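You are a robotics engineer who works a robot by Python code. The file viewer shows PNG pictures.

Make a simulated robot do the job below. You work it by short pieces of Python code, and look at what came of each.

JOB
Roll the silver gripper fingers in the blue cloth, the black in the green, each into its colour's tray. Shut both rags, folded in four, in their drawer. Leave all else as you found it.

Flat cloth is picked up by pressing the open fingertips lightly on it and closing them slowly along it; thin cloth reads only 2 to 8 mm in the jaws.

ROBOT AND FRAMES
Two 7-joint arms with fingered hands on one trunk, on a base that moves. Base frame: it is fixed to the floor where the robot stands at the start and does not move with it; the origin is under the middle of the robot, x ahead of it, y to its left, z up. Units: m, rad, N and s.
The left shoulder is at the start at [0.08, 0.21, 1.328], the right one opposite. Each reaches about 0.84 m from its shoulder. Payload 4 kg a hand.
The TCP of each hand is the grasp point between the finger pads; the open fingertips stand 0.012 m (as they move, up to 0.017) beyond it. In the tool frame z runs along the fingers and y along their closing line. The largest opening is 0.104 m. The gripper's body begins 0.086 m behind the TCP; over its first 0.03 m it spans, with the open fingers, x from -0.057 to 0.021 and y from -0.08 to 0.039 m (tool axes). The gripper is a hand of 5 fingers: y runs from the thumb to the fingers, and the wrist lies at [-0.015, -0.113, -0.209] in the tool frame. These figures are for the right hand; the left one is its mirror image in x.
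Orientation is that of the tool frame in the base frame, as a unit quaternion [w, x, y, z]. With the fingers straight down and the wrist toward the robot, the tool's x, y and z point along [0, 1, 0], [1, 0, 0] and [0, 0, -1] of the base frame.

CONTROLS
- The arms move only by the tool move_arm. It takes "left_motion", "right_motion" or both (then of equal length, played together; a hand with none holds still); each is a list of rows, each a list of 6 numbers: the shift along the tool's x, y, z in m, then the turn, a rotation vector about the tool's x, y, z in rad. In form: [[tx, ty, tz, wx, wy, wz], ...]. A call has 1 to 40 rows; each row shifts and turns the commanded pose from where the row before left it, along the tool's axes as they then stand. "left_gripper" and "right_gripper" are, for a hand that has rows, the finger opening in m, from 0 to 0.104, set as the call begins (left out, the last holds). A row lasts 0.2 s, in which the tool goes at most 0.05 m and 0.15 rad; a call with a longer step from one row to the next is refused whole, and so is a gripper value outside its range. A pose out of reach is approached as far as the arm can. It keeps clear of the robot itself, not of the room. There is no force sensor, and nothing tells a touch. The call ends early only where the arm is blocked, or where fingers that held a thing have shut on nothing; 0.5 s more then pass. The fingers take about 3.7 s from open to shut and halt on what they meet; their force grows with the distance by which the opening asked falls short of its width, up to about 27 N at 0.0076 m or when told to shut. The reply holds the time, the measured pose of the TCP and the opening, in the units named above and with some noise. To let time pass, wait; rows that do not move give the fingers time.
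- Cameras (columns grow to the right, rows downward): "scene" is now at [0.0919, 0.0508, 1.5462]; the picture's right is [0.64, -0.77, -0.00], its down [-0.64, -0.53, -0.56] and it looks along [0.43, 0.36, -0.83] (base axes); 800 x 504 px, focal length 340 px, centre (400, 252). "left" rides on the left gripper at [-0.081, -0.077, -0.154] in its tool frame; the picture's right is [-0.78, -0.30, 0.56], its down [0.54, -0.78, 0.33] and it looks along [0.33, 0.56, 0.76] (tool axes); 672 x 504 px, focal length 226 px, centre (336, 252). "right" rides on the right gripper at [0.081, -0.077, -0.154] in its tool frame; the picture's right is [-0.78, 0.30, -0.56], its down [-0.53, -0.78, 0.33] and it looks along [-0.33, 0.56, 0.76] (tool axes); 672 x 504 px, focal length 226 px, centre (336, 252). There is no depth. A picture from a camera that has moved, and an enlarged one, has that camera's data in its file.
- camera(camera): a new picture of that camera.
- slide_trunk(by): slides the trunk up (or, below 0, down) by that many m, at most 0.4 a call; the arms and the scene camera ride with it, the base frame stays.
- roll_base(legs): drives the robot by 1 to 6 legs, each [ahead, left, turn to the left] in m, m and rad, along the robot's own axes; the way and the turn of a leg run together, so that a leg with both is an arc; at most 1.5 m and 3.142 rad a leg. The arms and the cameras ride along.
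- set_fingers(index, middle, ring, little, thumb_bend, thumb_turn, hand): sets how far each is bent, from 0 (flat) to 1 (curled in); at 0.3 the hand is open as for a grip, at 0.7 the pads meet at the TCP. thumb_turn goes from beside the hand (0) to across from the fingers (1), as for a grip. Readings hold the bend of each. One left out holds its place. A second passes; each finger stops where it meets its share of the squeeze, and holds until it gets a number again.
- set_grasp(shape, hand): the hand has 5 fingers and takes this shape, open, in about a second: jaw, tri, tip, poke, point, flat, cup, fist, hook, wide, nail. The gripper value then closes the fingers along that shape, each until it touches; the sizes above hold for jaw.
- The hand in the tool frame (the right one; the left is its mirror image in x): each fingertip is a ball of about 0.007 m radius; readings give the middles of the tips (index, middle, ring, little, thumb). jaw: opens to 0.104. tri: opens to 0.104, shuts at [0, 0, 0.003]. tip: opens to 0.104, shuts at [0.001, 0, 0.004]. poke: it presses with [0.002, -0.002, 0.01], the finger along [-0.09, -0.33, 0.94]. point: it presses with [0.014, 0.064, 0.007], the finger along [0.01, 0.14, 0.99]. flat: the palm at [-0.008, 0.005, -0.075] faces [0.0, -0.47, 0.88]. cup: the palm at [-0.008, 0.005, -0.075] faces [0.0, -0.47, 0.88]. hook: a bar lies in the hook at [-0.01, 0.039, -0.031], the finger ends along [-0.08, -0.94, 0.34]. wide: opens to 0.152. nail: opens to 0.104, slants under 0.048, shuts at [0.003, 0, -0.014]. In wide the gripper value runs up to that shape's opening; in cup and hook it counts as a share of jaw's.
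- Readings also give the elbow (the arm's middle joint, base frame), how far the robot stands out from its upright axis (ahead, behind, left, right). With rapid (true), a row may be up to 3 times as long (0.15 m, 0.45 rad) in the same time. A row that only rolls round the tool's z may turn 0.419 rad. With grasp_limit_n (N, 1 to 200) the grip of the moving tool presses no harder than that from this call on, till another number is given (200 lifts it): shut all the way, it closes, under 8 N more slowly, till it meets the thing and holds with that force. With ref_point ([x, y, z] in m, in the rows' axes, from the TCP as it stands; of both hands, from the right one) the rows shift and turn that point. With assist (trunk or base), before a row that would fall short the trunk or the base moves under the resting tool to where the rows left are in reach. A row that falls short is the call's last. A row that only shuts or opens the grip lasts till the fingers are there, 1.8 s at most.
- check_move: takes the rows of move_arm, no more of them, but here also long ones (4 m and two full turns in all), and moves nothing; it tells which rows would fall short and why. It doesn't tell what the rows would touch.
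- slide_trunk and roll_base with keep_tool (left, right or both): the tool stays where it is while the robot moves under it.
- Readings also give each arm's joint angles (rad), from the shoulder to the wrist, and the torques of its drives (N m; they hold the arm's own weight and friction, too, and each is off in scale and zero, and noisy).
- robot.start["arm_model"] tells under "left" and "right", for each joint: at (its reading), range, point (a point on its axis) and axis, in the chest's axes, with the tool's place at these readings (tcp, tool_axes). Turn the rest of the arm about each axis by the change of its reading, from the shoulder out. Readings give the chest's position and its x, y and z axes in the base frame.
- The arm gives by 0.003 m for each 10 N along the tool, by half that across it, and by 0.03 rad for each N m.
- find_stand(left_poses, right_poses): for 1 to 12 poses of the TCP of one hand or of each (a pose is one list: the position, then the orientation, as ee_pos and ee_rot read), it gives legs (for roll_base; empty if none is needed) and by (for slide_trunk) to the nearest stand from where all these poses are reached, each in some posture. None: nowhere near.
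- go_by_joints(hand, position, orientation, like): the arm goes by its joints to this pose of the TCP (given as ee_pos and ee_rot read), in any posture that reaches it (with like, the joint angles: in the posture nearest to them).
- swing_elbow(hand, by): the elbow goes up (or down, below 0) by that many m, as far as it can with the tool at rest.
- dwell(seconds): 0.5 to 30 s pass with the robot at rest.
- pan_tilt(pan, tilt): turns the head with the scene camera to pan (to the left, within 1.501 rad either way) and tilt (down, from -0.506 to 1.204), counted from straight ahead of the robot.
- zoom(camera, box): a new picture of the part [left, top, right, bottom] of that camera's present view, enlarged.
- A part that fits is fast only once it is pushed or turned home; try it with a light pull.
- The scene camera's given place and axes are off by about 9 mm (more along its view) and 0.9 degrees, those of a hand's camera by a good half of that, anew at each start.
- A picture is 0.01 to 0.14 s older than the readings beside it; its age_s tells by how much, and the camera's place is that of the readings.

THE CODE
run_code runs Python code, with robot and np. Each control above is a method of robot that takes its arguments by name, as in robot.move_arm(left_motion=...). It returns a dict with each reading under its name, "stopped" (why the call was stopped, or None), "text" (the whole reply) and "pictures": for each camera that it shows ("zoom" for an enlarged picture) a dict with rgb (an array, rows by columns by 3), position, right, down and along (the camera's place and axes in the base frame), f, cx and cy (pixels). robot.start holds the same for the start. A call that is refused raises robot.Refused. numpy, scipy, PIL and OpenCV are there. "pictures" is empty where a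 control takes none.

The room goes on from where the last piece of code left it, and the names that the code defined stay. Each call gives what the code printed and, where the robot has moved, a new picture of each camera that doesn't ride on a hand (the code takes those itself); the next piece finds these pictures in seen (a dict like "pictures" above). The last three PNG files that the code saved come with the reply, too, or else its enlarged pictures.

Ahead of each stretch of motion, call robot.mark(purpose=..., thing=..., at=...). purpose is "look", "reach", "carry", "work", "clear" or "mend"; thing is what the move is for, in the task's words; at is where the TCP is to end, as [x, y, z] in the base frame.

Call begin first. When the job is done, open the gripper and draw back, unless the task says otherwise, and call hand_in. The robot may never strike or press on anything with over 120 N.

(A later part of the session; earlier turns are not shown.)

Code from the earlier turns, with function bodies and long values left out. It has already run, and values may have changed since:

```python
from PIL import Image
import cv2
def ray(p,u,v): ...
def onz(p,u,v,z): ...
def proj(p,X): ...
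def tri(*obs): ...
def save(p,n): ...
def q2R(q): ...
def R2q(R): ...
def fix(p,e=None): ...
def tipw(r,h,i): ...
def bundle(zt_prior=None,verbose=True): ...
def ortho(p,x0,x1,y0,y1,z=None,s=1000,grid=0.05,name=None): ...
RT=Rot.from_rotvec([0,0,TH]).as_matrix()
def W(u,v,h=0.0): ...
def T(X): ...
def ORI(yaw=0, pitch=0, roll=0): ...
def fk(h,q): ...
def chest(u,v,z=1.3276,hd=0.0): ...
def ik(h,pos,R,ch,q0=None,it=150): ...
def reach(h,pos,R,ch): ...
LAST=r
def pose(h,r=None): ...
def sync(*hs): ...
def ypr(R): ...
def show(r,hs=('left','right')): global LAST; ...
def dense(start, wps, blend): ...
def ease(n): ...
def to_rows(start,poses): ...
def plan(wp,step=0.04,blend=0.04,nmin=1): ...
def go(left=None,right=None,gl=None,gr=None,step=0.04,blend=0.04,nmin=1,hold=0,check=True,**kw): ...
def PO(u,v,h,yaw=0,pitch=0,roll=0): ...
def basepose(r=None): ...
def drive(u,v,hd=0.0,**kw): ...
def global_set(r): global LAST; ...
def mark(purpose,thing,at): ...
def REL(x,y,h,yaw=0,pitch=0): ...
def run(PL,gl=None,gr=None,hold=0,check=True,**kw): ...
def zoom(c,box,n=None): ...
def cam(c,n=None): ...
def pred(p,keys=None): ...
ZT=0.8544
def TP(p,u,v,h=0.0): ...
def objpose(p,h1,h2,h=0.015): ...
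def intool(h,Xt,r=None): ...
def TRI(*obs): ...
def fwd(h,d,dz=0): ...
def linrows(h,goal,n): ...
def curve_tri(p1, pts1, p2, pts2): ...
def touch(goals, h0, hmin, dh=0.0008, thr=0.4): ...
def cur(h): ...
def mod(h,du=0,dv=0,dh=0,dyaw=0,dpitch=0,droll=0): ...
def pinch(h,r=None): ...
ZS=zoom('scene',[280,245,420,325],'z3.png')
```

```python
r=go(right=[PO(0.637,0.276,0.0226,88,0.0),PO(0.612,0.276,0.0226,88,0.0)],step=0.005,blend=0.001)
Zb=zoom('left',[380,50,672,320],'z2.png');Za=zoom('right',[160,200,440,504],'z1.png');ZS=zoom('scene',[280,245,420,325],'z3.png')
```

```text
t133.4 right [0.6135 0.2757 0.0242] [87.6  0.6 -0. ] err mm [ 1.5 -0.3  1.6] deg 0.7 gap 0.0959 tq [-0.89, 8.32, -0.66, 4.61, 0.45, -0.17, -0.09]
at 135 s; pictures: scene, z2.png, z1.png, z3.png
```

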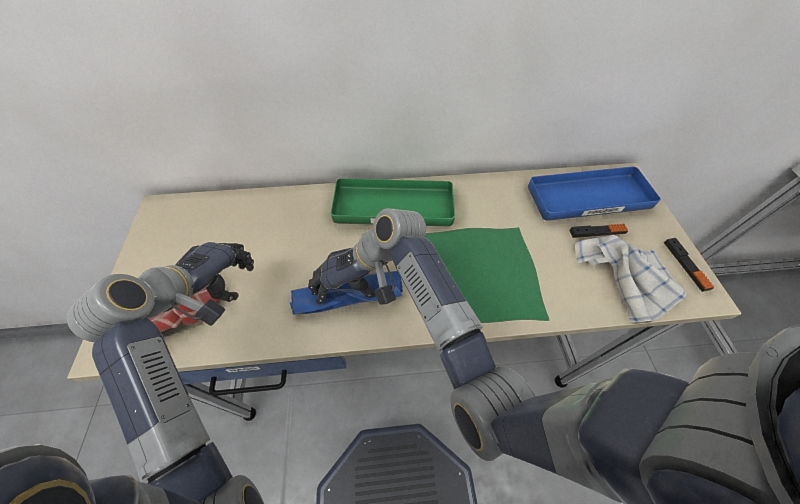

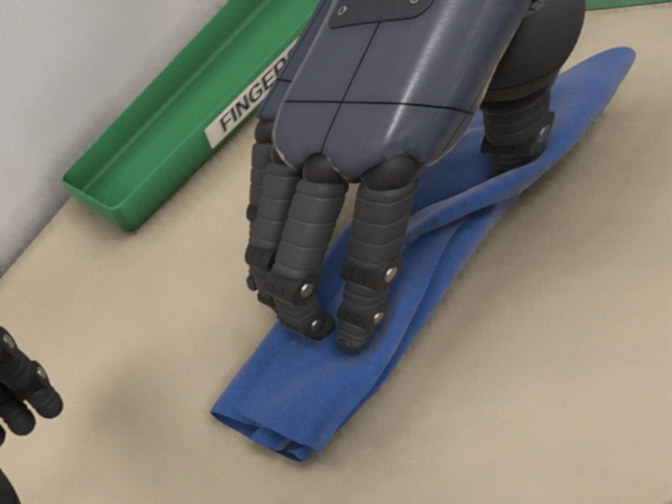

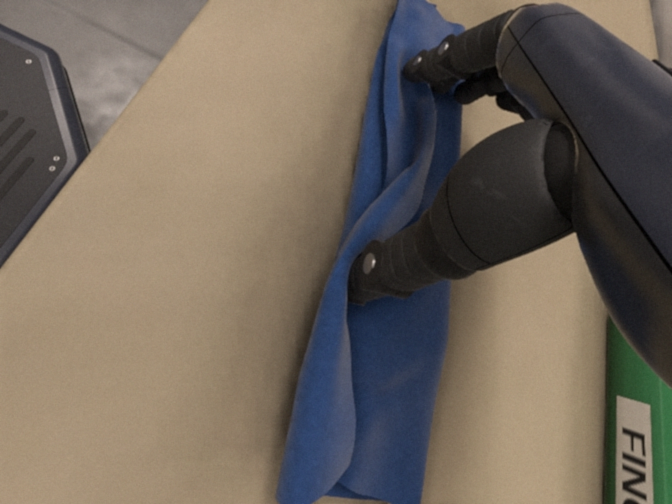

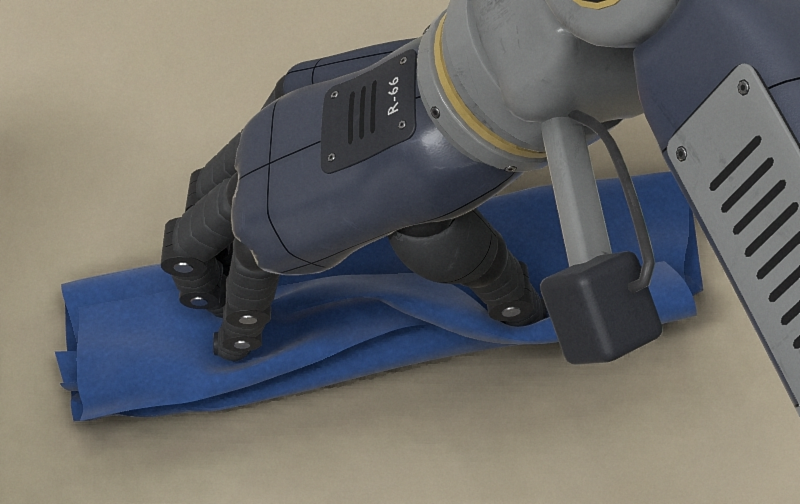

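```python
def BYTIP(h,i,u,v,hh,yaw,pitch,roll=0,tip=None):
    R=ORI(yaw,pitch,roll); t=np.array(LAST[h+'_fingertips'][i] if tip is None else tip); return (W(u,v,hh)-R@t,R)
print(T(tipw(LAST,'right',4)),'near',[TP(ZS,u,v,.008) for u,v in ((120,416),(240,401),(380,368),(470,351))])
r=go(left=[PO(0.62,0.57,0.125,-20,5)],right=[BYTIP('right',4,0.606,0.222,0.0228,88,7),BYTIP('right',4,0.596,0.232,0.0228,88,10),BYTIP('right',4,0.612,0.262,0.0228,88,11),BYTIP('right',4,0.612,0.30,0.0228,88,11)],step=0.009,blend=0.008)
Zb=zoom('left',[400,20,672,260],'z2.png');Za=zoom('right',[160,200,440,504],'z1.png');ZS=zoom('scene',[280,245,420,325],'z3.png')
```

```text
[0.6111 0.2193 0.0212] near [array([0.5891, 0.373 , 0.008 ]), array([0.5909, 0.3287, 0.008 ]), array([0.5993, 0.2763, 0.008 ]), array([0.603 , 0.2421, 0.008 ])]
t138.4 left [0.6196 0.5692 0.1258] [-20.1   5.4  -0. ] err mm [-0.4 -0.8  0.8] deg 0.4 gap 0.043 tq [-0.25, 7.4, -0.41, 4.78, 0.78, 0.5, 0.03]
t138.4 right [0.6148 0.3551 0.0363] [87.7 10.9 -0.1] err mm [0.9 0.2 0.4] deg 0.3 gap 0.0927 tq [-0.48, 11.93, -0.34, 6.13, 0.94, 0.37, -0.03]
at 138 s; pictures: scene, z2.png, z1.png, z3.png
```

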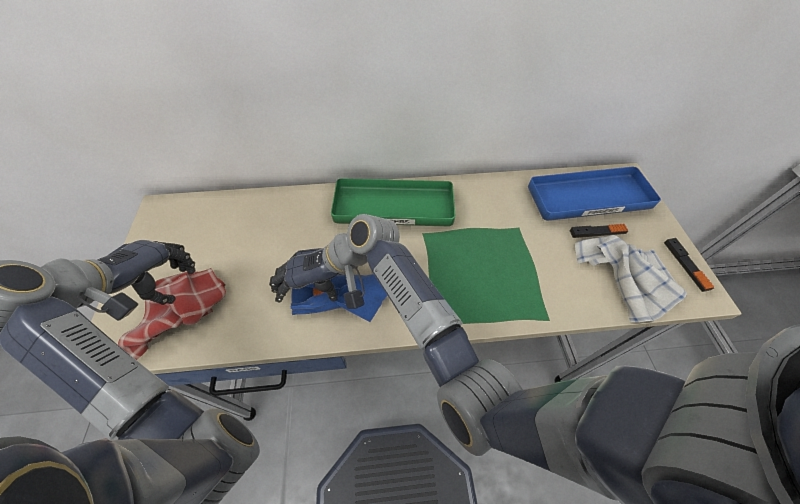

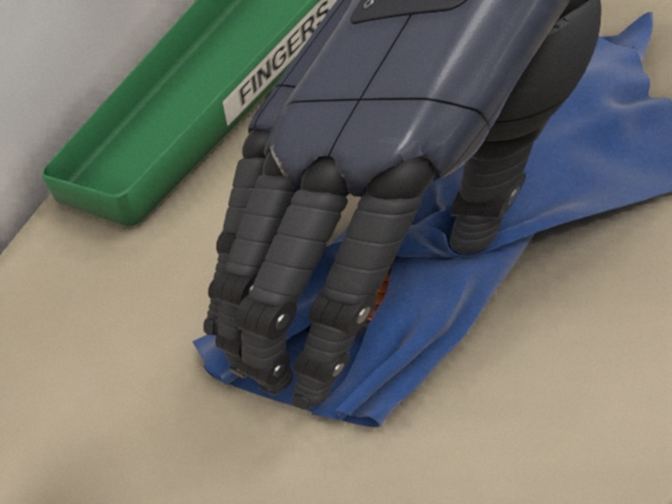

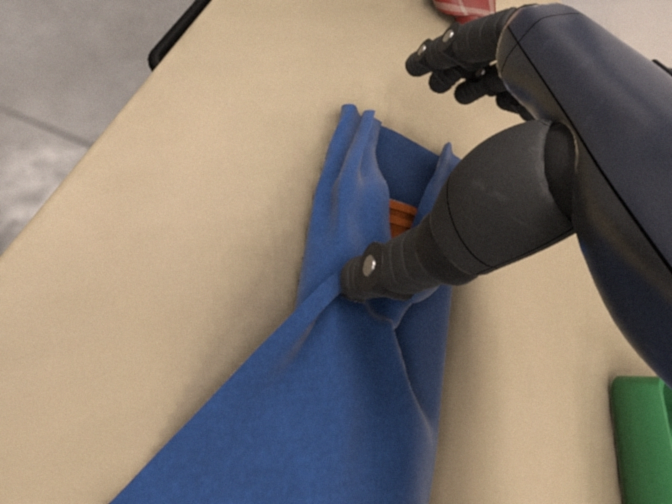

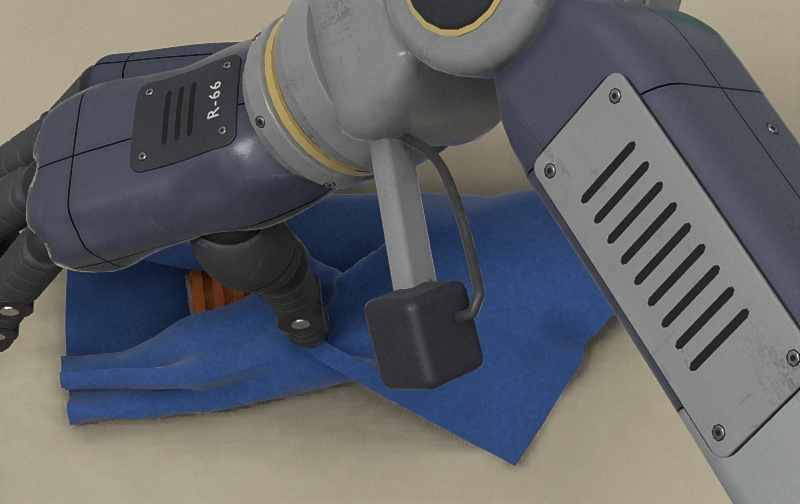

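```python
r=go(right=[mod('right',dh=0.04),PO(0.60,0.22,0.10,45,3),PO(0.59,0.15,0.11,25,1)],gr=0.04,step=0.04)
Zb=zoom('left',[400,20,672,260],'z2.png');Za=cam('right','z1.png');ZS=zoom('scene',[275,240,425,335],'z3.png')
```

```text
t141.1 right [0.5909 0.1495 0.1105] [24.6  1.3  0.1] err mm [ 0.9 -0.5  0.5] deg 0.5 gap 0.0406 tq [-0.11, 5.04, -0.07, 6.13, 0.14, 0.91, -0.11]
at 141 s; pictures: scene, z2.png, z1.png, z3.png
```

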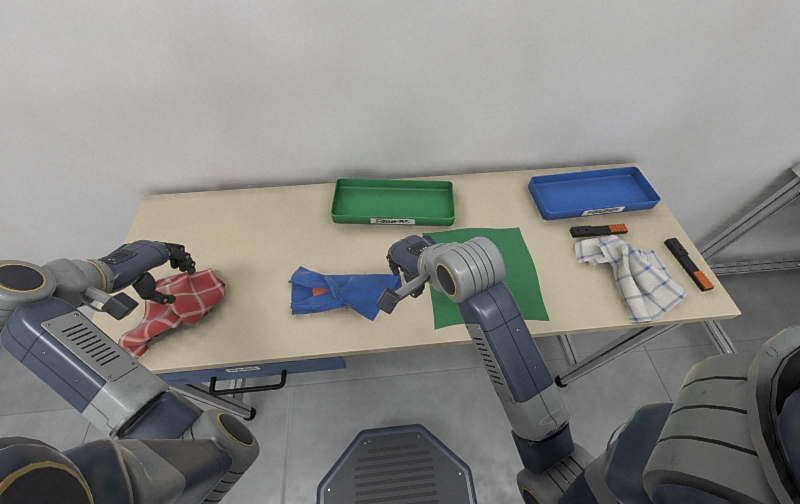

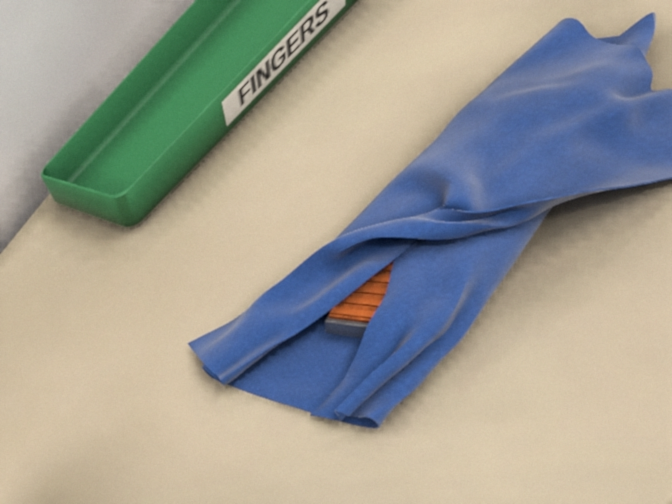

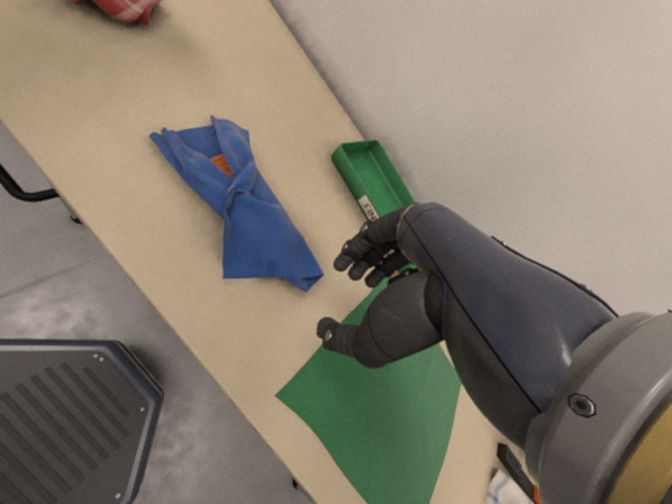

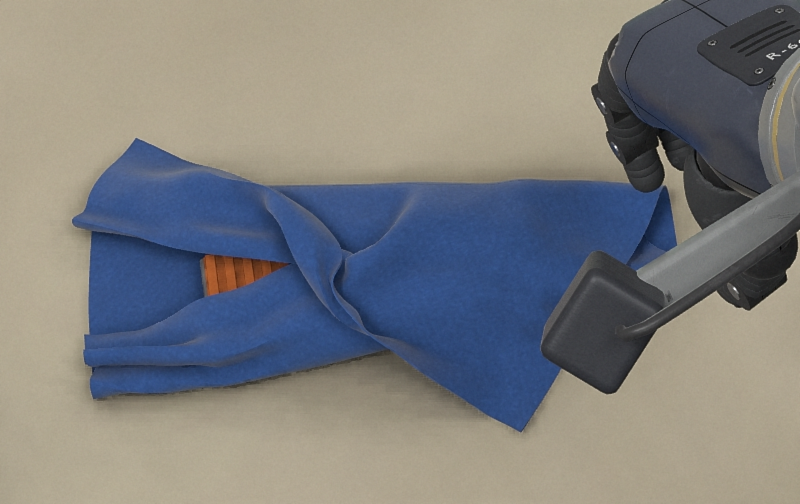

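```python
Za=zoom('right',[130,90,350,310],'z1.png')
ortho(ZS,0.50,0.72,0.18,0.52,z=ZT+0.008,s=2600,grid=0,name=None)
def orthoT(p,u0,u1,v0,v1,h=0.0,s=2500,grid=0.02,name=None):
    q=fix(p); H=int(round((u1-u0)*s)); Wd=int(round((v1-v0)*s))
    us=u1-(np.arange(H)+.5)/s; vs=v1-(np.arange(Wd)+.5)/s
    G=np.stack(np.broadcast_arrays(us[:,None],vs[None,:],h),-1).reshape(-1,3)@RT.T+[0,0,ZT]
    uv=proj(q,G).reshape(H,Wd,2).astype(np.float32)-0.5
    im=cv2.remap(np.ascontiguousarray(p['rgb']),uv[...,0],uv[...,1],cv2.INTER_CUBIC)
    if grid:
        ov=im.copy(); U=np.arange(np.ceil(u0/grid-1e-6)*grid,u1,grid); V=np.arange(np.ceil(v0/grid-1e-6)*grid,v1,grid)
        for x in U: y=int(round((u1-x)*s)); cv2.line(ov,(0,y),(Wd,y),(255,255,0),1)
        for x in V: y=int(round((v1-x)*s)); cv2.line(ov,(y,0),(y,H),(255,255,0),1)
        im=cv2.addWeighted(ov,0.25,im,0.75,0)
        for x in U: cv2.putText(im,'%.2f'%x,(2,int((u1-x)*s)-2),cv2.FONT_HERSHEY_SIMPLEX,0.38,(200,0,0),1,cv2.LINE_AA)
        for x in V: cv2.putText(im,'%.2f'%x,(int((v1-x)*s)+2,11),cv2.FONT_HERSHEY_SIMPLEX,0.38,(200,0,0),1,cv2.LINE_AA)
    if name: Image.fromarray(im).save(name)
    return im
orthoT(ZS,0.53,0.73,0.12,0.43,h=0.008,s=3000,name='o1.png')
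Zc=zoom('left',[460,110,580,230],'z2.png')
```

```text
at 141 s; pictures: z1.png, o1.png, z2.png
```

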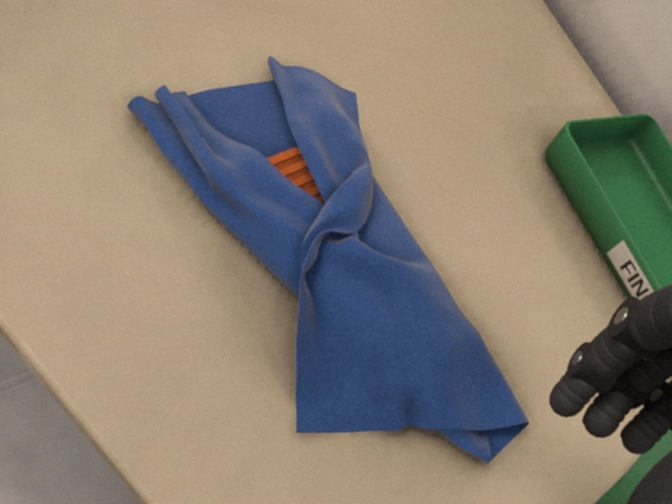

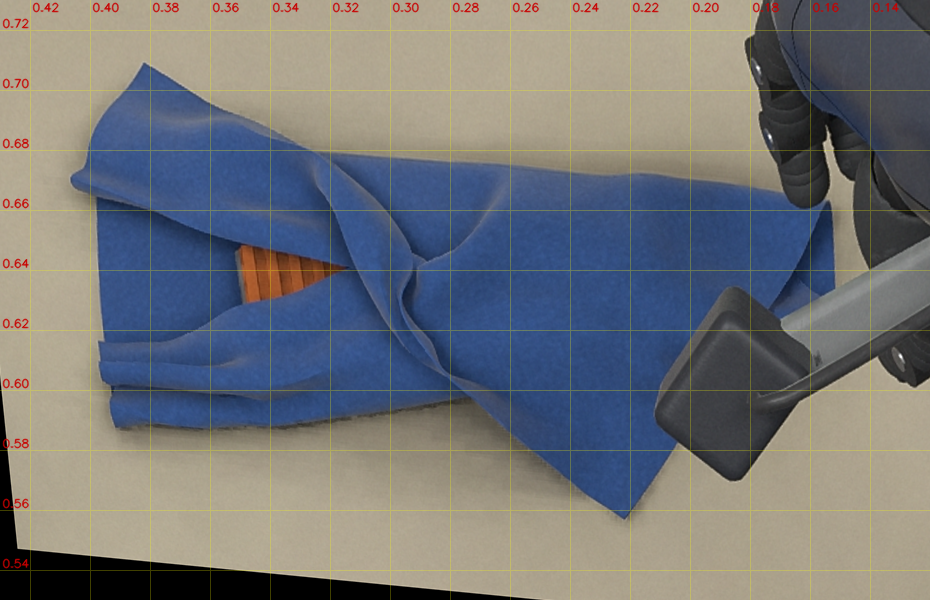

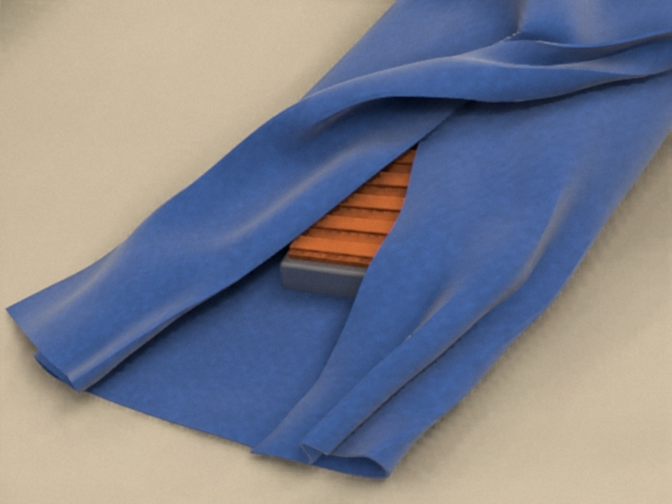

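```python
edgeL=[(7,308),(60,283),(120,248),(152,214),(200,180),(255,130),(303,98),(360,95),(450,100),(560,100),(672,78)]
for o in curve_tri(ZS,[(137,139),(170,152),(205,168),(240,178),(270,186),(300,205),(330,232)],Zc,edgeL): print(o)
print('corner L',TRI((ZS,137,138),(Zc,7,308),(Za,356,93)))
print('ridge end',TRI((ZS,73,222),(Zc,78,391),(Za,270,57)))
print('corner R',TRI((ZS,523,432),(Za,297,432)))
print('inner corner',TRI((ZS,84,335),(Zc,251,452),(Za,186,93)),'pleat',TRI((ZS,84,358),(Zc,305,455),(Za,160,90)))
print('pad',TRI((ZS,205,256),(Zc,290,248),(Za,297,147)))
```

```text
(array([ 0.7137,  0.3838, -0.0001]), np.float64(0.3))
(array([ 0.7074,  0.3697, -0.0032]), np.float64(0.2))
(array([0.6957, 0.3532, 0.0002]), np.float64(0.3))
(array([0.6803, 0.3347, 0.015 ]), np.float64(0.2))
(array([0.6684, 0.3197, 0.0264]), np.float64(0.3))
(array([0.6597, 0.3076, 0.0236]), np.float64(0.5))
(array([0.6512, 0.2966, 0.0137]), np.float64(0.2))
corner L (array([ 0.7144,  0.3836, -0.0004]), [[0.6, -0.2], [-1.1, -0.7], [-0.9, 0.1]])
ridge end (array([0.6682, 0.4053, 0.0097]), [[0.5, 0.6], [-4.7, -3.5], [-2.6, 0.8]])
corner R (array([ 0.5625,  0.2216, -0.0056]), [[-0.2, -0.2], [-0.0, 0.3]])
inner corner (array([ 0.6202,  0.399 , -0.0003]), [[2.1, -0.2], [-2.2, 0.2], [-1.7, -1.0]]) pleat (array([0.607 , 0.397 , 0.0057]), [[0.8, -0.3], [-1.4, -0.3], [-1.1, -0.2]])
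pad (array([0.6447, 0.3478, 0.0142]), [[1.1, -0.6], [-1.9, -0.6], [-1.7, -0.0]])
at 141 s; pictures: none, as the robot has not moved
```

```python
mark('mend','blue cloth',W(0.687,0.384,0.005))
tl=[0,-0.0235,0.003]
r=go(left=[BYTIP('left',4,0.59,0.42,0.08,-12,14,tip=tl),BYTIP('left',4,0.603,0.338,0.05,-8,18,tip=tl),BYTIP('left',4,0.603,0.338,0.027,-8,18,tip=tl)],gl=0.033,step=0.035,blend=0.03)
print(r['left_fingertips'])
r=go(left=[BYTIP('left',4,0.606,0.338,0.0188,-8,18),BYTIP('left',4,0.630,0.338,0.0188,-8,18)],step=0.005,blend=0.002)
Za=zoom('right',[130,90,350,310],'z1.png');Zb=zoom('left',[250,180,510,420],'z2.png')
```

```text
t143.9 left [0.6233 0.334  0.0376] [-8.  18.2  0.1] err mm [-0.9 -1.   0.5] deg 0.2 gap 0.0333 tq [-0.05, 2.73, -0.14, 6.52, 0.03, 1.04, -0.01]
[[-0.0058, 0.0233, 0.0042], [0.0103, 0.0225, 0.0035], [0.0275, 0.0246, -0.0003], [0.043, 0.0266, -0.0115], [-0.0005, -0.0252, 0.0029]]
t146.0 left [0.6522 0.3344 0.0318] [-8.  18.1 -0. ] err mm [-0.7 -0.9  2.5] deg 0.1 gap 0.0311 tq [-0.08, 2.93, 0.06, 4.76, -0.09, 0.59, -0.03]
at 147 s; pictures: scene, z1.png, z2.png
```

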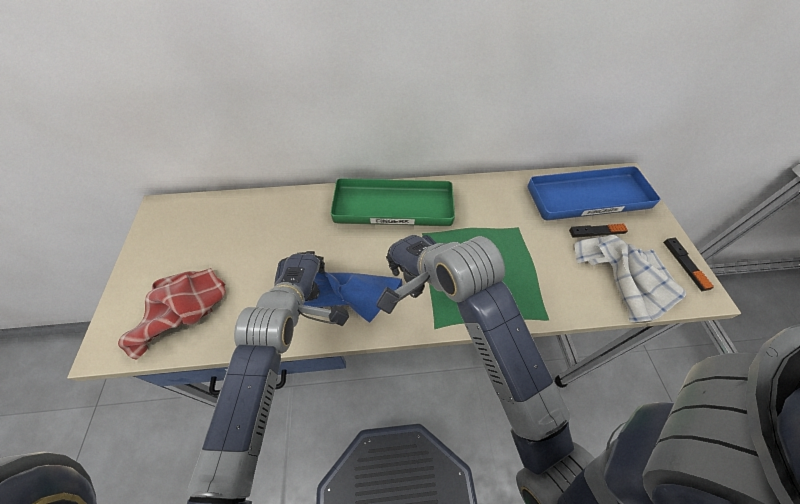

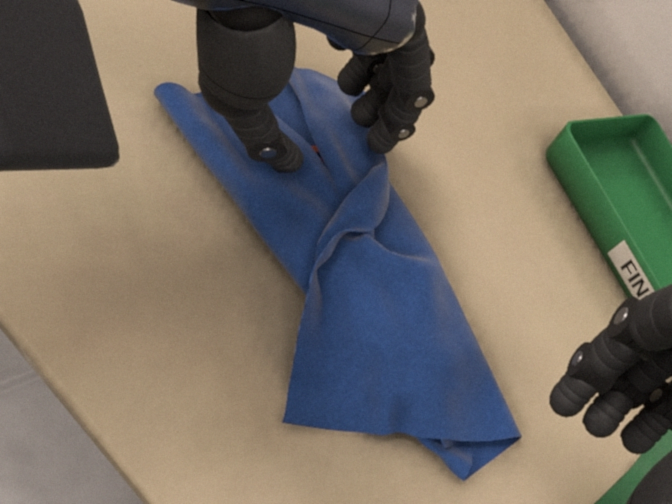

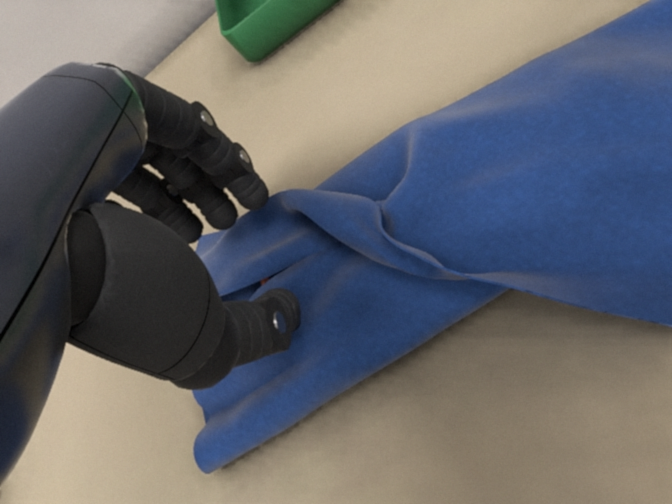

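```python
print('R corner',TP(Za,283,423,-0.001))
r=go(left=[mod('left',dh=0.02,dpitch=-3),PO(0.685,0.382,0.05,10,2),PO(0.687,0.384,0.035,13,0)],right=[PO(0.56,0.19,0.09,20,-3),PO(0.548,0.214,0.045,14,-6)],gr=0.033,step=0.025,blend=0.02)
Za=zoom('right',[120,60,420,360],'z1.png');Zb=zoom('left',[270,160,510,400],'z2.png');ZS=zoom('scene',[275,240,425,335],'z3.png')
```

```text
R corner [ 0.5582  0.2279 -0.001 ]
t149.6 left [0.6862 0.3843 0.036 ] [13.1 -0.2 -0.1] err mm [-0.8  0.3  1. ] deg 0.3 gap 0.0329 tq [-0.08, 6.53, 0.11, 6.03, -0.31, 0.78, -0.01]
t149.6 right [0.549  0.2138 0.0456] [14.1 -6.   0. ] err mm [ 1.  -0.2  0.6] deg 0.1 gap 0.0329 tq [0.07, 5.47, 0.12, 5.92, -0.26, 0.75, -0.12]
at 150 s; pictures: scene, z1.png, z2.png, z3.png
```

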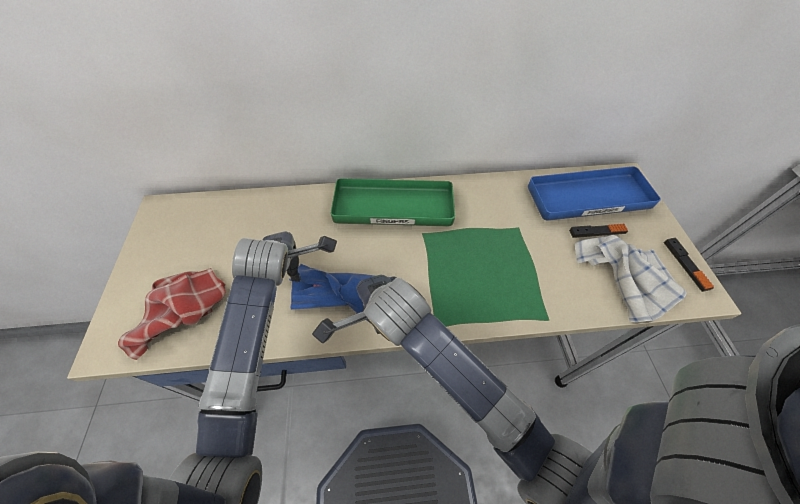

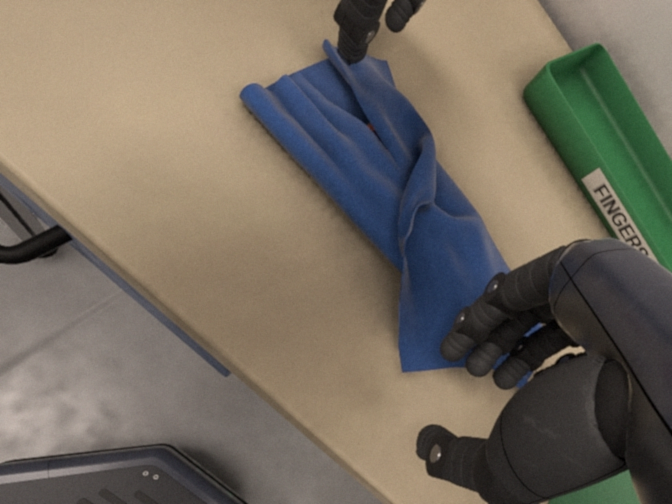

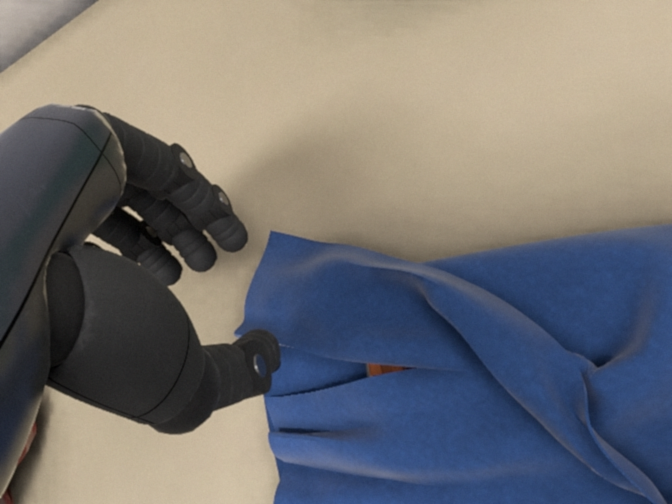

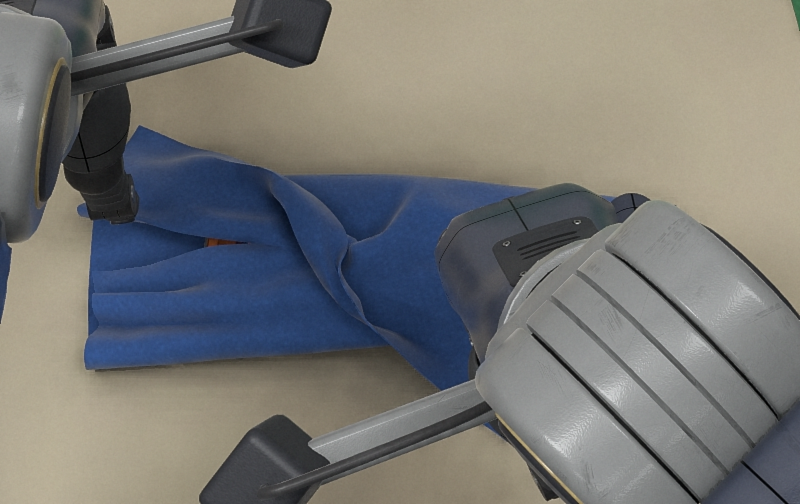

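```python
cl=TRI((ZS,139,126),(Zb,272,231),(Za,388,61))[0]; cr=TP(Za,402,372,-0.001); print(cl,cr,'ridge',TP(Zb,236,334,0.008),TP(Zb,300,350,.008))
def dirs(yaw):
    a=np.radians(yaw); return np.array([np.cos(a),np.sin(a)]),np.array([-np.sin(a),np.cos(a)])
d,x=dirs(12); tl=cl[:2]-0.005*d-0.0233*d+0.004*x
d2,x2=dirs(10); tr=cr[:2]+0.015*d2-0.023*d2+0.0025*x2
print(tl,tr)
r=go(left=[PO(*tl,0.016,12,0),PO(*tl,0.0035,12,0)],right=[PO(*tr,0.02,10,-6),PO(*tr,0.009,10,-6)],step=0.008,blend=0.004)
Za=zoom('right',[160,40,360,190],'z1.png')
r=run({'left':linrows('left',fwd('left',-0.004,0.0),6)},gl=0.0,hold=3)
print(pinch('left'),r['left_fingertips'])
Za=zoom('right',[160,40,360,190],'z2.png');Zb=zoom('left',[270,220,430,380],'z3.png')
```

```text
[0.7196 0.3816 0.0017] [ 0.5584  0.2267 -0.001 ] ridge [0.6749 0.4046 0.008 ] [0.6623 0.3753 0.008 ]
[0.691  0.3796] [0.5501 0.2278]
t151.4 left [0.691  0.379  0.0074] [12.   0.3 -0.4] err mm [-0.1 -0.6  3.9] deg 0.5 gap 0.0333 tq [-0.14, 5.65, 0.12, 4.01, -0.18, 0.33, -0.03]
t151.4 right [0.551  0.2276 0.0099] [10.1 -5.8  0.3] err mm [ 0.9 -0.2  0.9] deg 0.4 gap 0.0325 tq [-0.09, 5.99, -0.02, 5.33, -0.33, 0.46, -0.11]
t155.3 left [0.6878 0.3776 0.0081] [12.   0.5 -0.1] err mm [ 0.6 -1.2  4.6] deg 0.5 gap 0.0 tq [0.03, 3.95, 0.03, 3.61, -0.23, -0.05, -0.09]
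[0.0144 0.0149] [[-0.0048, 0.003, 0.0039], [0.0108, 0.0012, 0.004], [0.0281, -0.0003, 0.0008], [0.0432, 0.002, -0.0121], [0.0011, -0.0101, 0.0044]]
at 155 s; pictures: scene, z1.png, z2.png, z3.png
```

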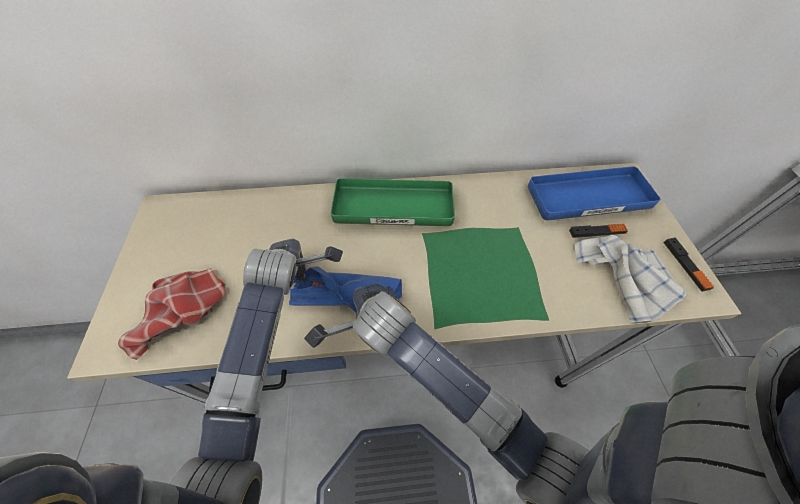

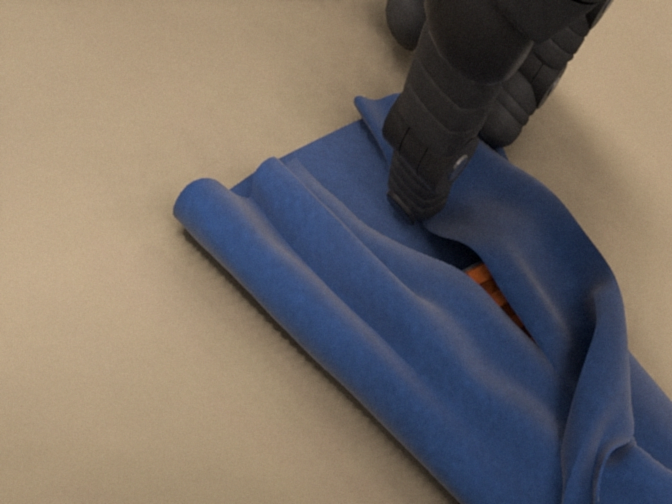

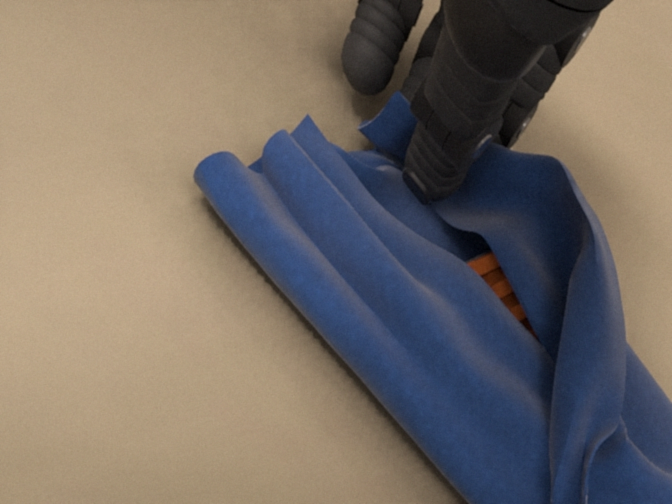

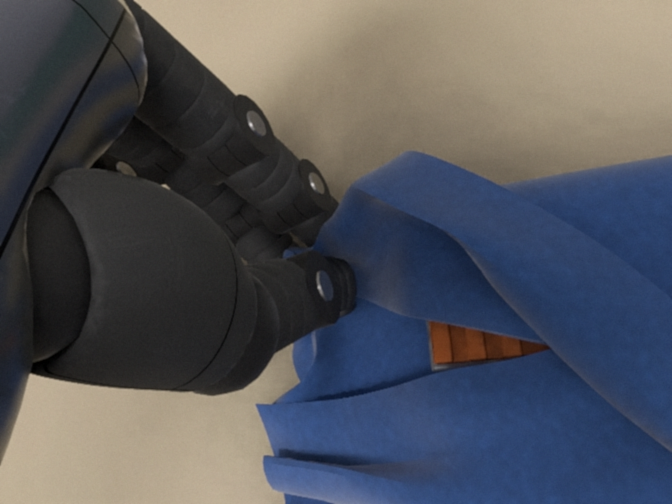

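```python
def BYMID(h,u,v,hh,yaw,pitch):
    t=np.array(LAST[h+'_fingertips']); m=(t[0]+t[1])/2; R=ORI(yaw,pitch); p=W(u,v,0)-R@m; p[2]=ZT+hh; return (p,R)
r=go(left=[PO(0.683,0.379,0.04,10,4),PO(0.668,0.379,0.066,4,12)],right=[BYMID('right',0.578,0.205,0.0085,20,-6)],step=0.012,blend=0.02)
print(pinch('left'))
Za=cam('right','z2.png');Zb=cam('left','z3.png')
```

```text
t157.8 left [0.6673 0.3784 0.0667] [ 3.9 11.9 -0.2] err mm [-0.7 -0.6  0.7] deg 0.2 gap 0.0 tq [0.16, 4.66, 0.02, 6.48, -0.26, 1.06, 0.03]
t157.8 right [0.5574 0.1987 0.0095] [19.6 -5.5  0.1] err mm [ 1.3 -0.3  1. ] deg 0.7 gap 0.0347 tq [-0.4, 4.89, -0.07, 5.28, -0.35, 0.33, -0.04]
[0.0132 0.0153]
at 158 s; pictures: scene, z2.png, z3.png
```

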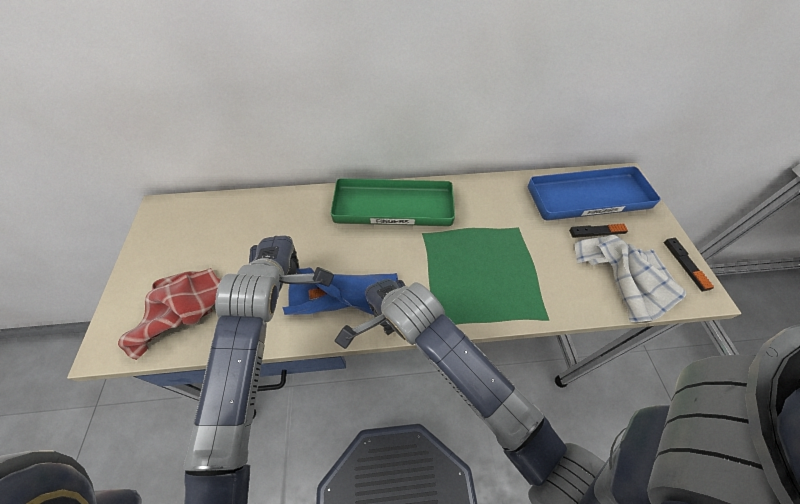

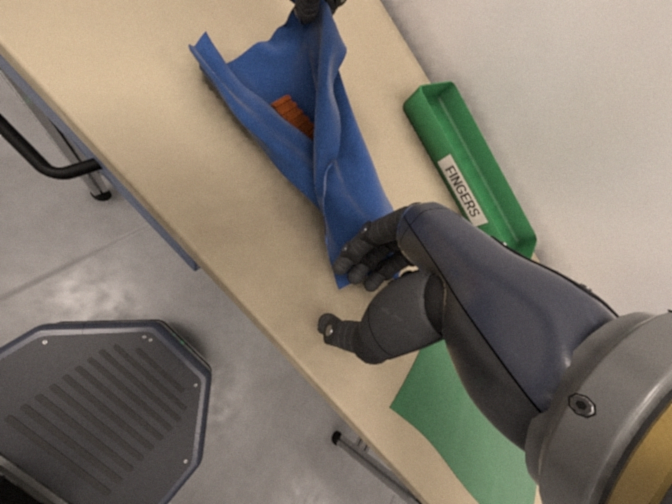

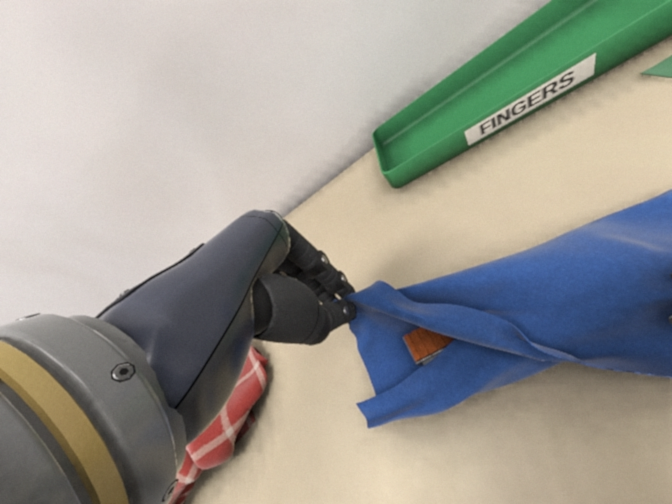

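```python
Za=zoom('right',[170,0,410,200],'z1.png');Zb=zoom('left',[320,250,560,450],'z2.png');ZS=zoom('scene',[275,240,425,335],'z3.png')
```

```text
at 158 s; pictures: z1.png, z2.png, z3.png
```

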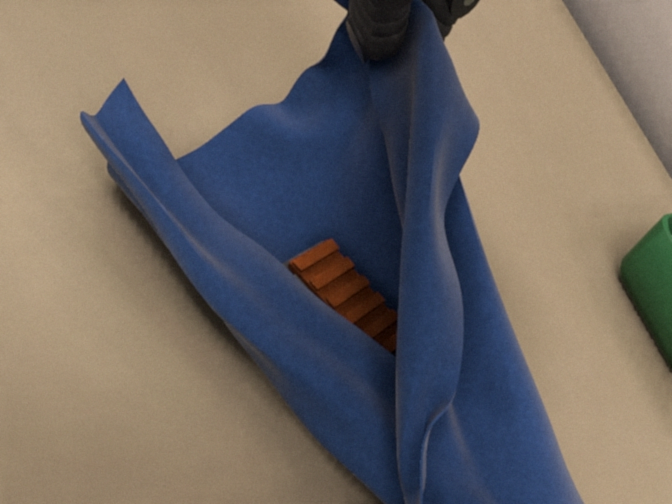

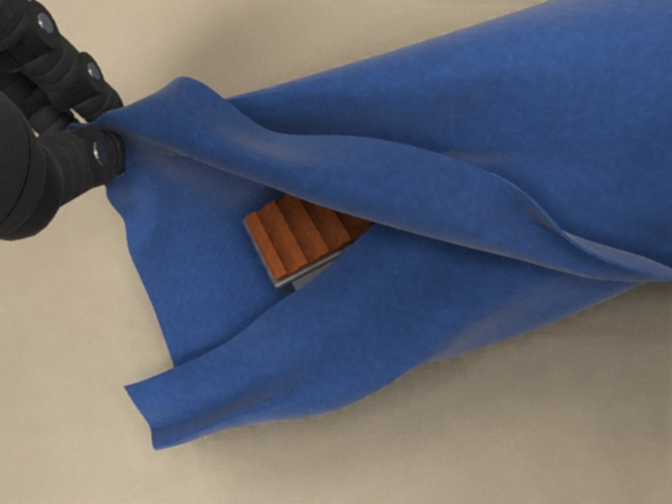

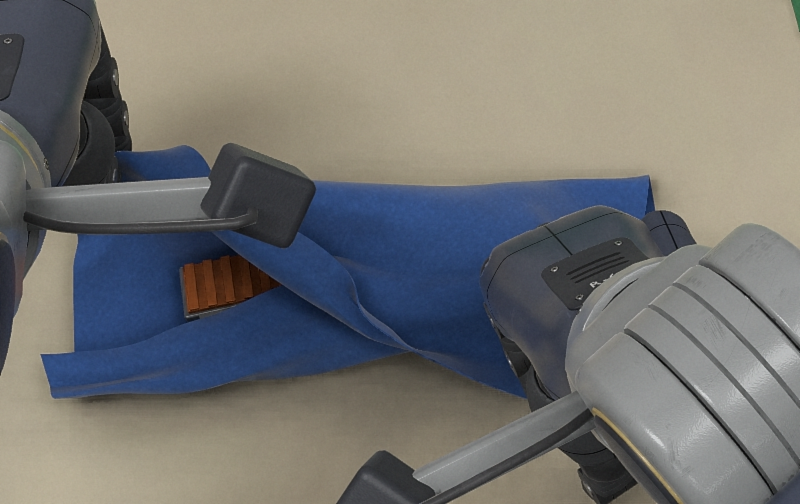

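```python
r=go(left=[PO(0.686,0.379,0.04,9,4),PO(0.694,0.379,0.018,12,0),PO(0.694,0.379,0.005,12,-0.5)],right=[BYMID('right',0.578,0.222,0.0085,12,-6)],step=0.012,blend=0.01)
r=run({'left':linrows('left',fwd('left',0.014,0.0),7)},gl=0.033)
Za=zoom('right',[150,10,410,230],'z1.png');Zb=zoom('left',[270,200,550,450],'z2.png');ZS=zoom('scene',[275,240,425,335],'z3.png')
```

```text
t160.3 left [0.6941 0.3783 0.0086] [12.  -0.2  0. ] err mm [ 0.1 -0.7  3.6] deg 0.3 gap 0.0 tq [-0.23, 6.02, 0.09, 4.19, -0.27, 0.32, 0.02]
t160.3 right [0.5562 0.219  0.01  ] [12.2 -5.6  0.1] err mm [ 1.  -0.5  1.5] deg 0.5 gap 0.0336 tq [-0.55, 5.57, -0.27, 4.72, -0.15, 0.43, -0.1]
t162.2 left [0.7066 0.3816 0.0072] [12.  -0.1 -0.1] err mm [-1.1 -0.3  2.2] deg 0.4 gap 0.0273 tq [-0.12, 6.48, 0.13, 4.97, -0.2, 0.53, -0.01]
at 163 s; pictures: scene, z1.png, z2.png, z3.png
```

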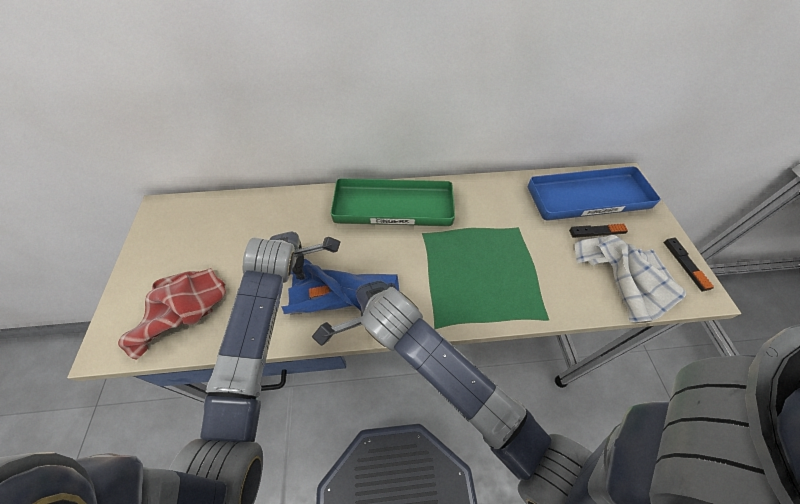

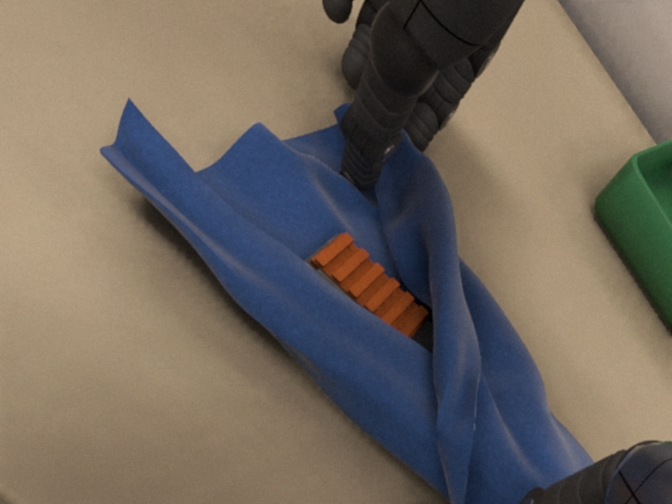

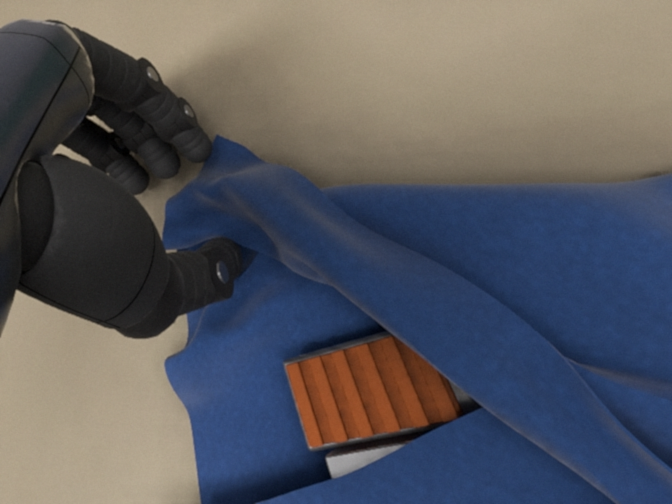

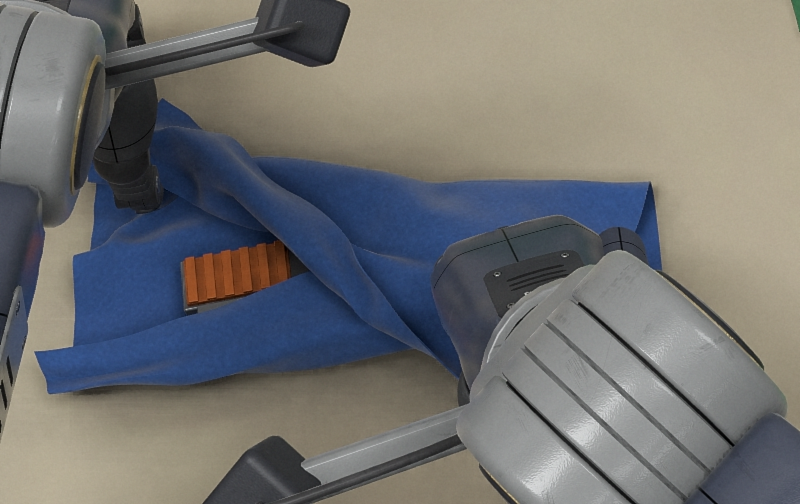

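```python
print('pad far',TRI((ZS,181,262),(Zb,284,362),(Za,345,232)),'pad near',TRI((ZS,185,309),(Zb,309,450),(Za,310,260)))
print('pad far2',TRI((ZS,281,240),(Zb,393,335),(Za,424,307)))
print('near obj',TRI((ZS,199,305),(Zb,325,455)))
print('inner corner',TRI((ZS,35,351),(Za,129,98)),'inner fold',TRI((ZS,49,394),(Za,101,150)))
print('outer corner',TRI((ZS,163,98),(Zb,218,136)))
print('far fold',[TP(ZS,u,v,.005) for u,v in ((270,158),(350,168),(440,182),(650,182))])
print('near fold',[TP(ZS,u,v,.008) for u,v in ((150,388),(250,378),(350,364),(400,352))])
```

```text
pad far (array([0.6438, 0.3571, 0.0138]), [[2.3, -3.1], [0.9, 1.3], [-3.7, -1.1]]) pad near (array([0.6216, 0.3547, 0.0137]), [[1.7, -2.2], [1.5, 0.6], [-3.3, -1.5]])
pad far2 (array([0.6474, 0.3185, 0.0169]), [[-5.5, 0.0], [13.4, -1.6], [-1.5, -3.0]])
near obj (array([0.6209, 0.3494, 0.0161]), [[-0.6, -0.3], [1.1, 0.2]])
inner corner (array([0.6026, 0.4109, 0.0247]), [[0.4, -0.5], [-0.7, -0.1]]) inner fold (array([0.5877, 0.4062, 0.0165]), [[0.9, -1.6], [-2.4, 0.1]])
outer corner (array([0.7327, 0.3727, 0.0012]), [[0.7, 0.7], [-0.8, -0.6]])
far fold [array([0.6948, 0.3238, 0.005 ]), array([0.6864, 0.2891, 0.005 ]), array([0.6756, 0.2503, 0.005 ]), array([0.6669, 0.1596, 0.005 ])]
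near fold [array([0.5897, 0.369 , 0.008 ]), array([0.5902, 0.3291, 0.008 ]), array([0.5924, 0.289 , 0.008 ]), array([0.5957, 0.2687, 0.008 ])]
at 163 s; pictures: none, as the robot has not moved
```

```python
r=go(left=[mod('left',dh=0.022,dpitch=-3),BYMID('left',0.720,0.371,0.028,10,-8),BYMID('left',0.720,0.371,0.0085,10,-8)],step=0.012,blend=0.01)
r=go(left=[BYMID('left',0.752,0.384,0.0085,14,-8)],right=[BYMID('right',0.585,0.240,0.0085,6,-6)],step=0.007)
Za=zoom('right',[150,0,430,250],'z1.png');Zb=zoom('left',[270,200,600,500],'z2.png');ZS=zoom('scene',[275,230,425,325],'z3.png')
```

```text
t164.4 left [0.6994 0.3643 0.0102] [10.4 -7.6  0.1] err mm [-0.3 -0.4  1.7] deg 0.5 gap 0.0336 tq [0.01, 7.68, 0.21, 4.82, -0.21, 0.52, 0.02]
t166.1 left [0.7297 0.3752 0.0101] [13.8 -7.7  0. ] err mm [-1.3 -0.9  1.6] deg 0.4 gap 0.0336 tq [0.6, 8.5, 0.62, 4.8, -0.59, 0.65, 0.01]
t166.1 right [0.5637 0.2403 0.0103] [ 6.  -5.6  0.2] err mm [1.4 0.2 1.8] deg 0.5 gap 0.0336 tq [-0.79, 5.88, -0.39, 4.73, -0.28, 0.1, -0.08]
at 166 s; pictures: scene, z1.png, z2.png, z3.png
```

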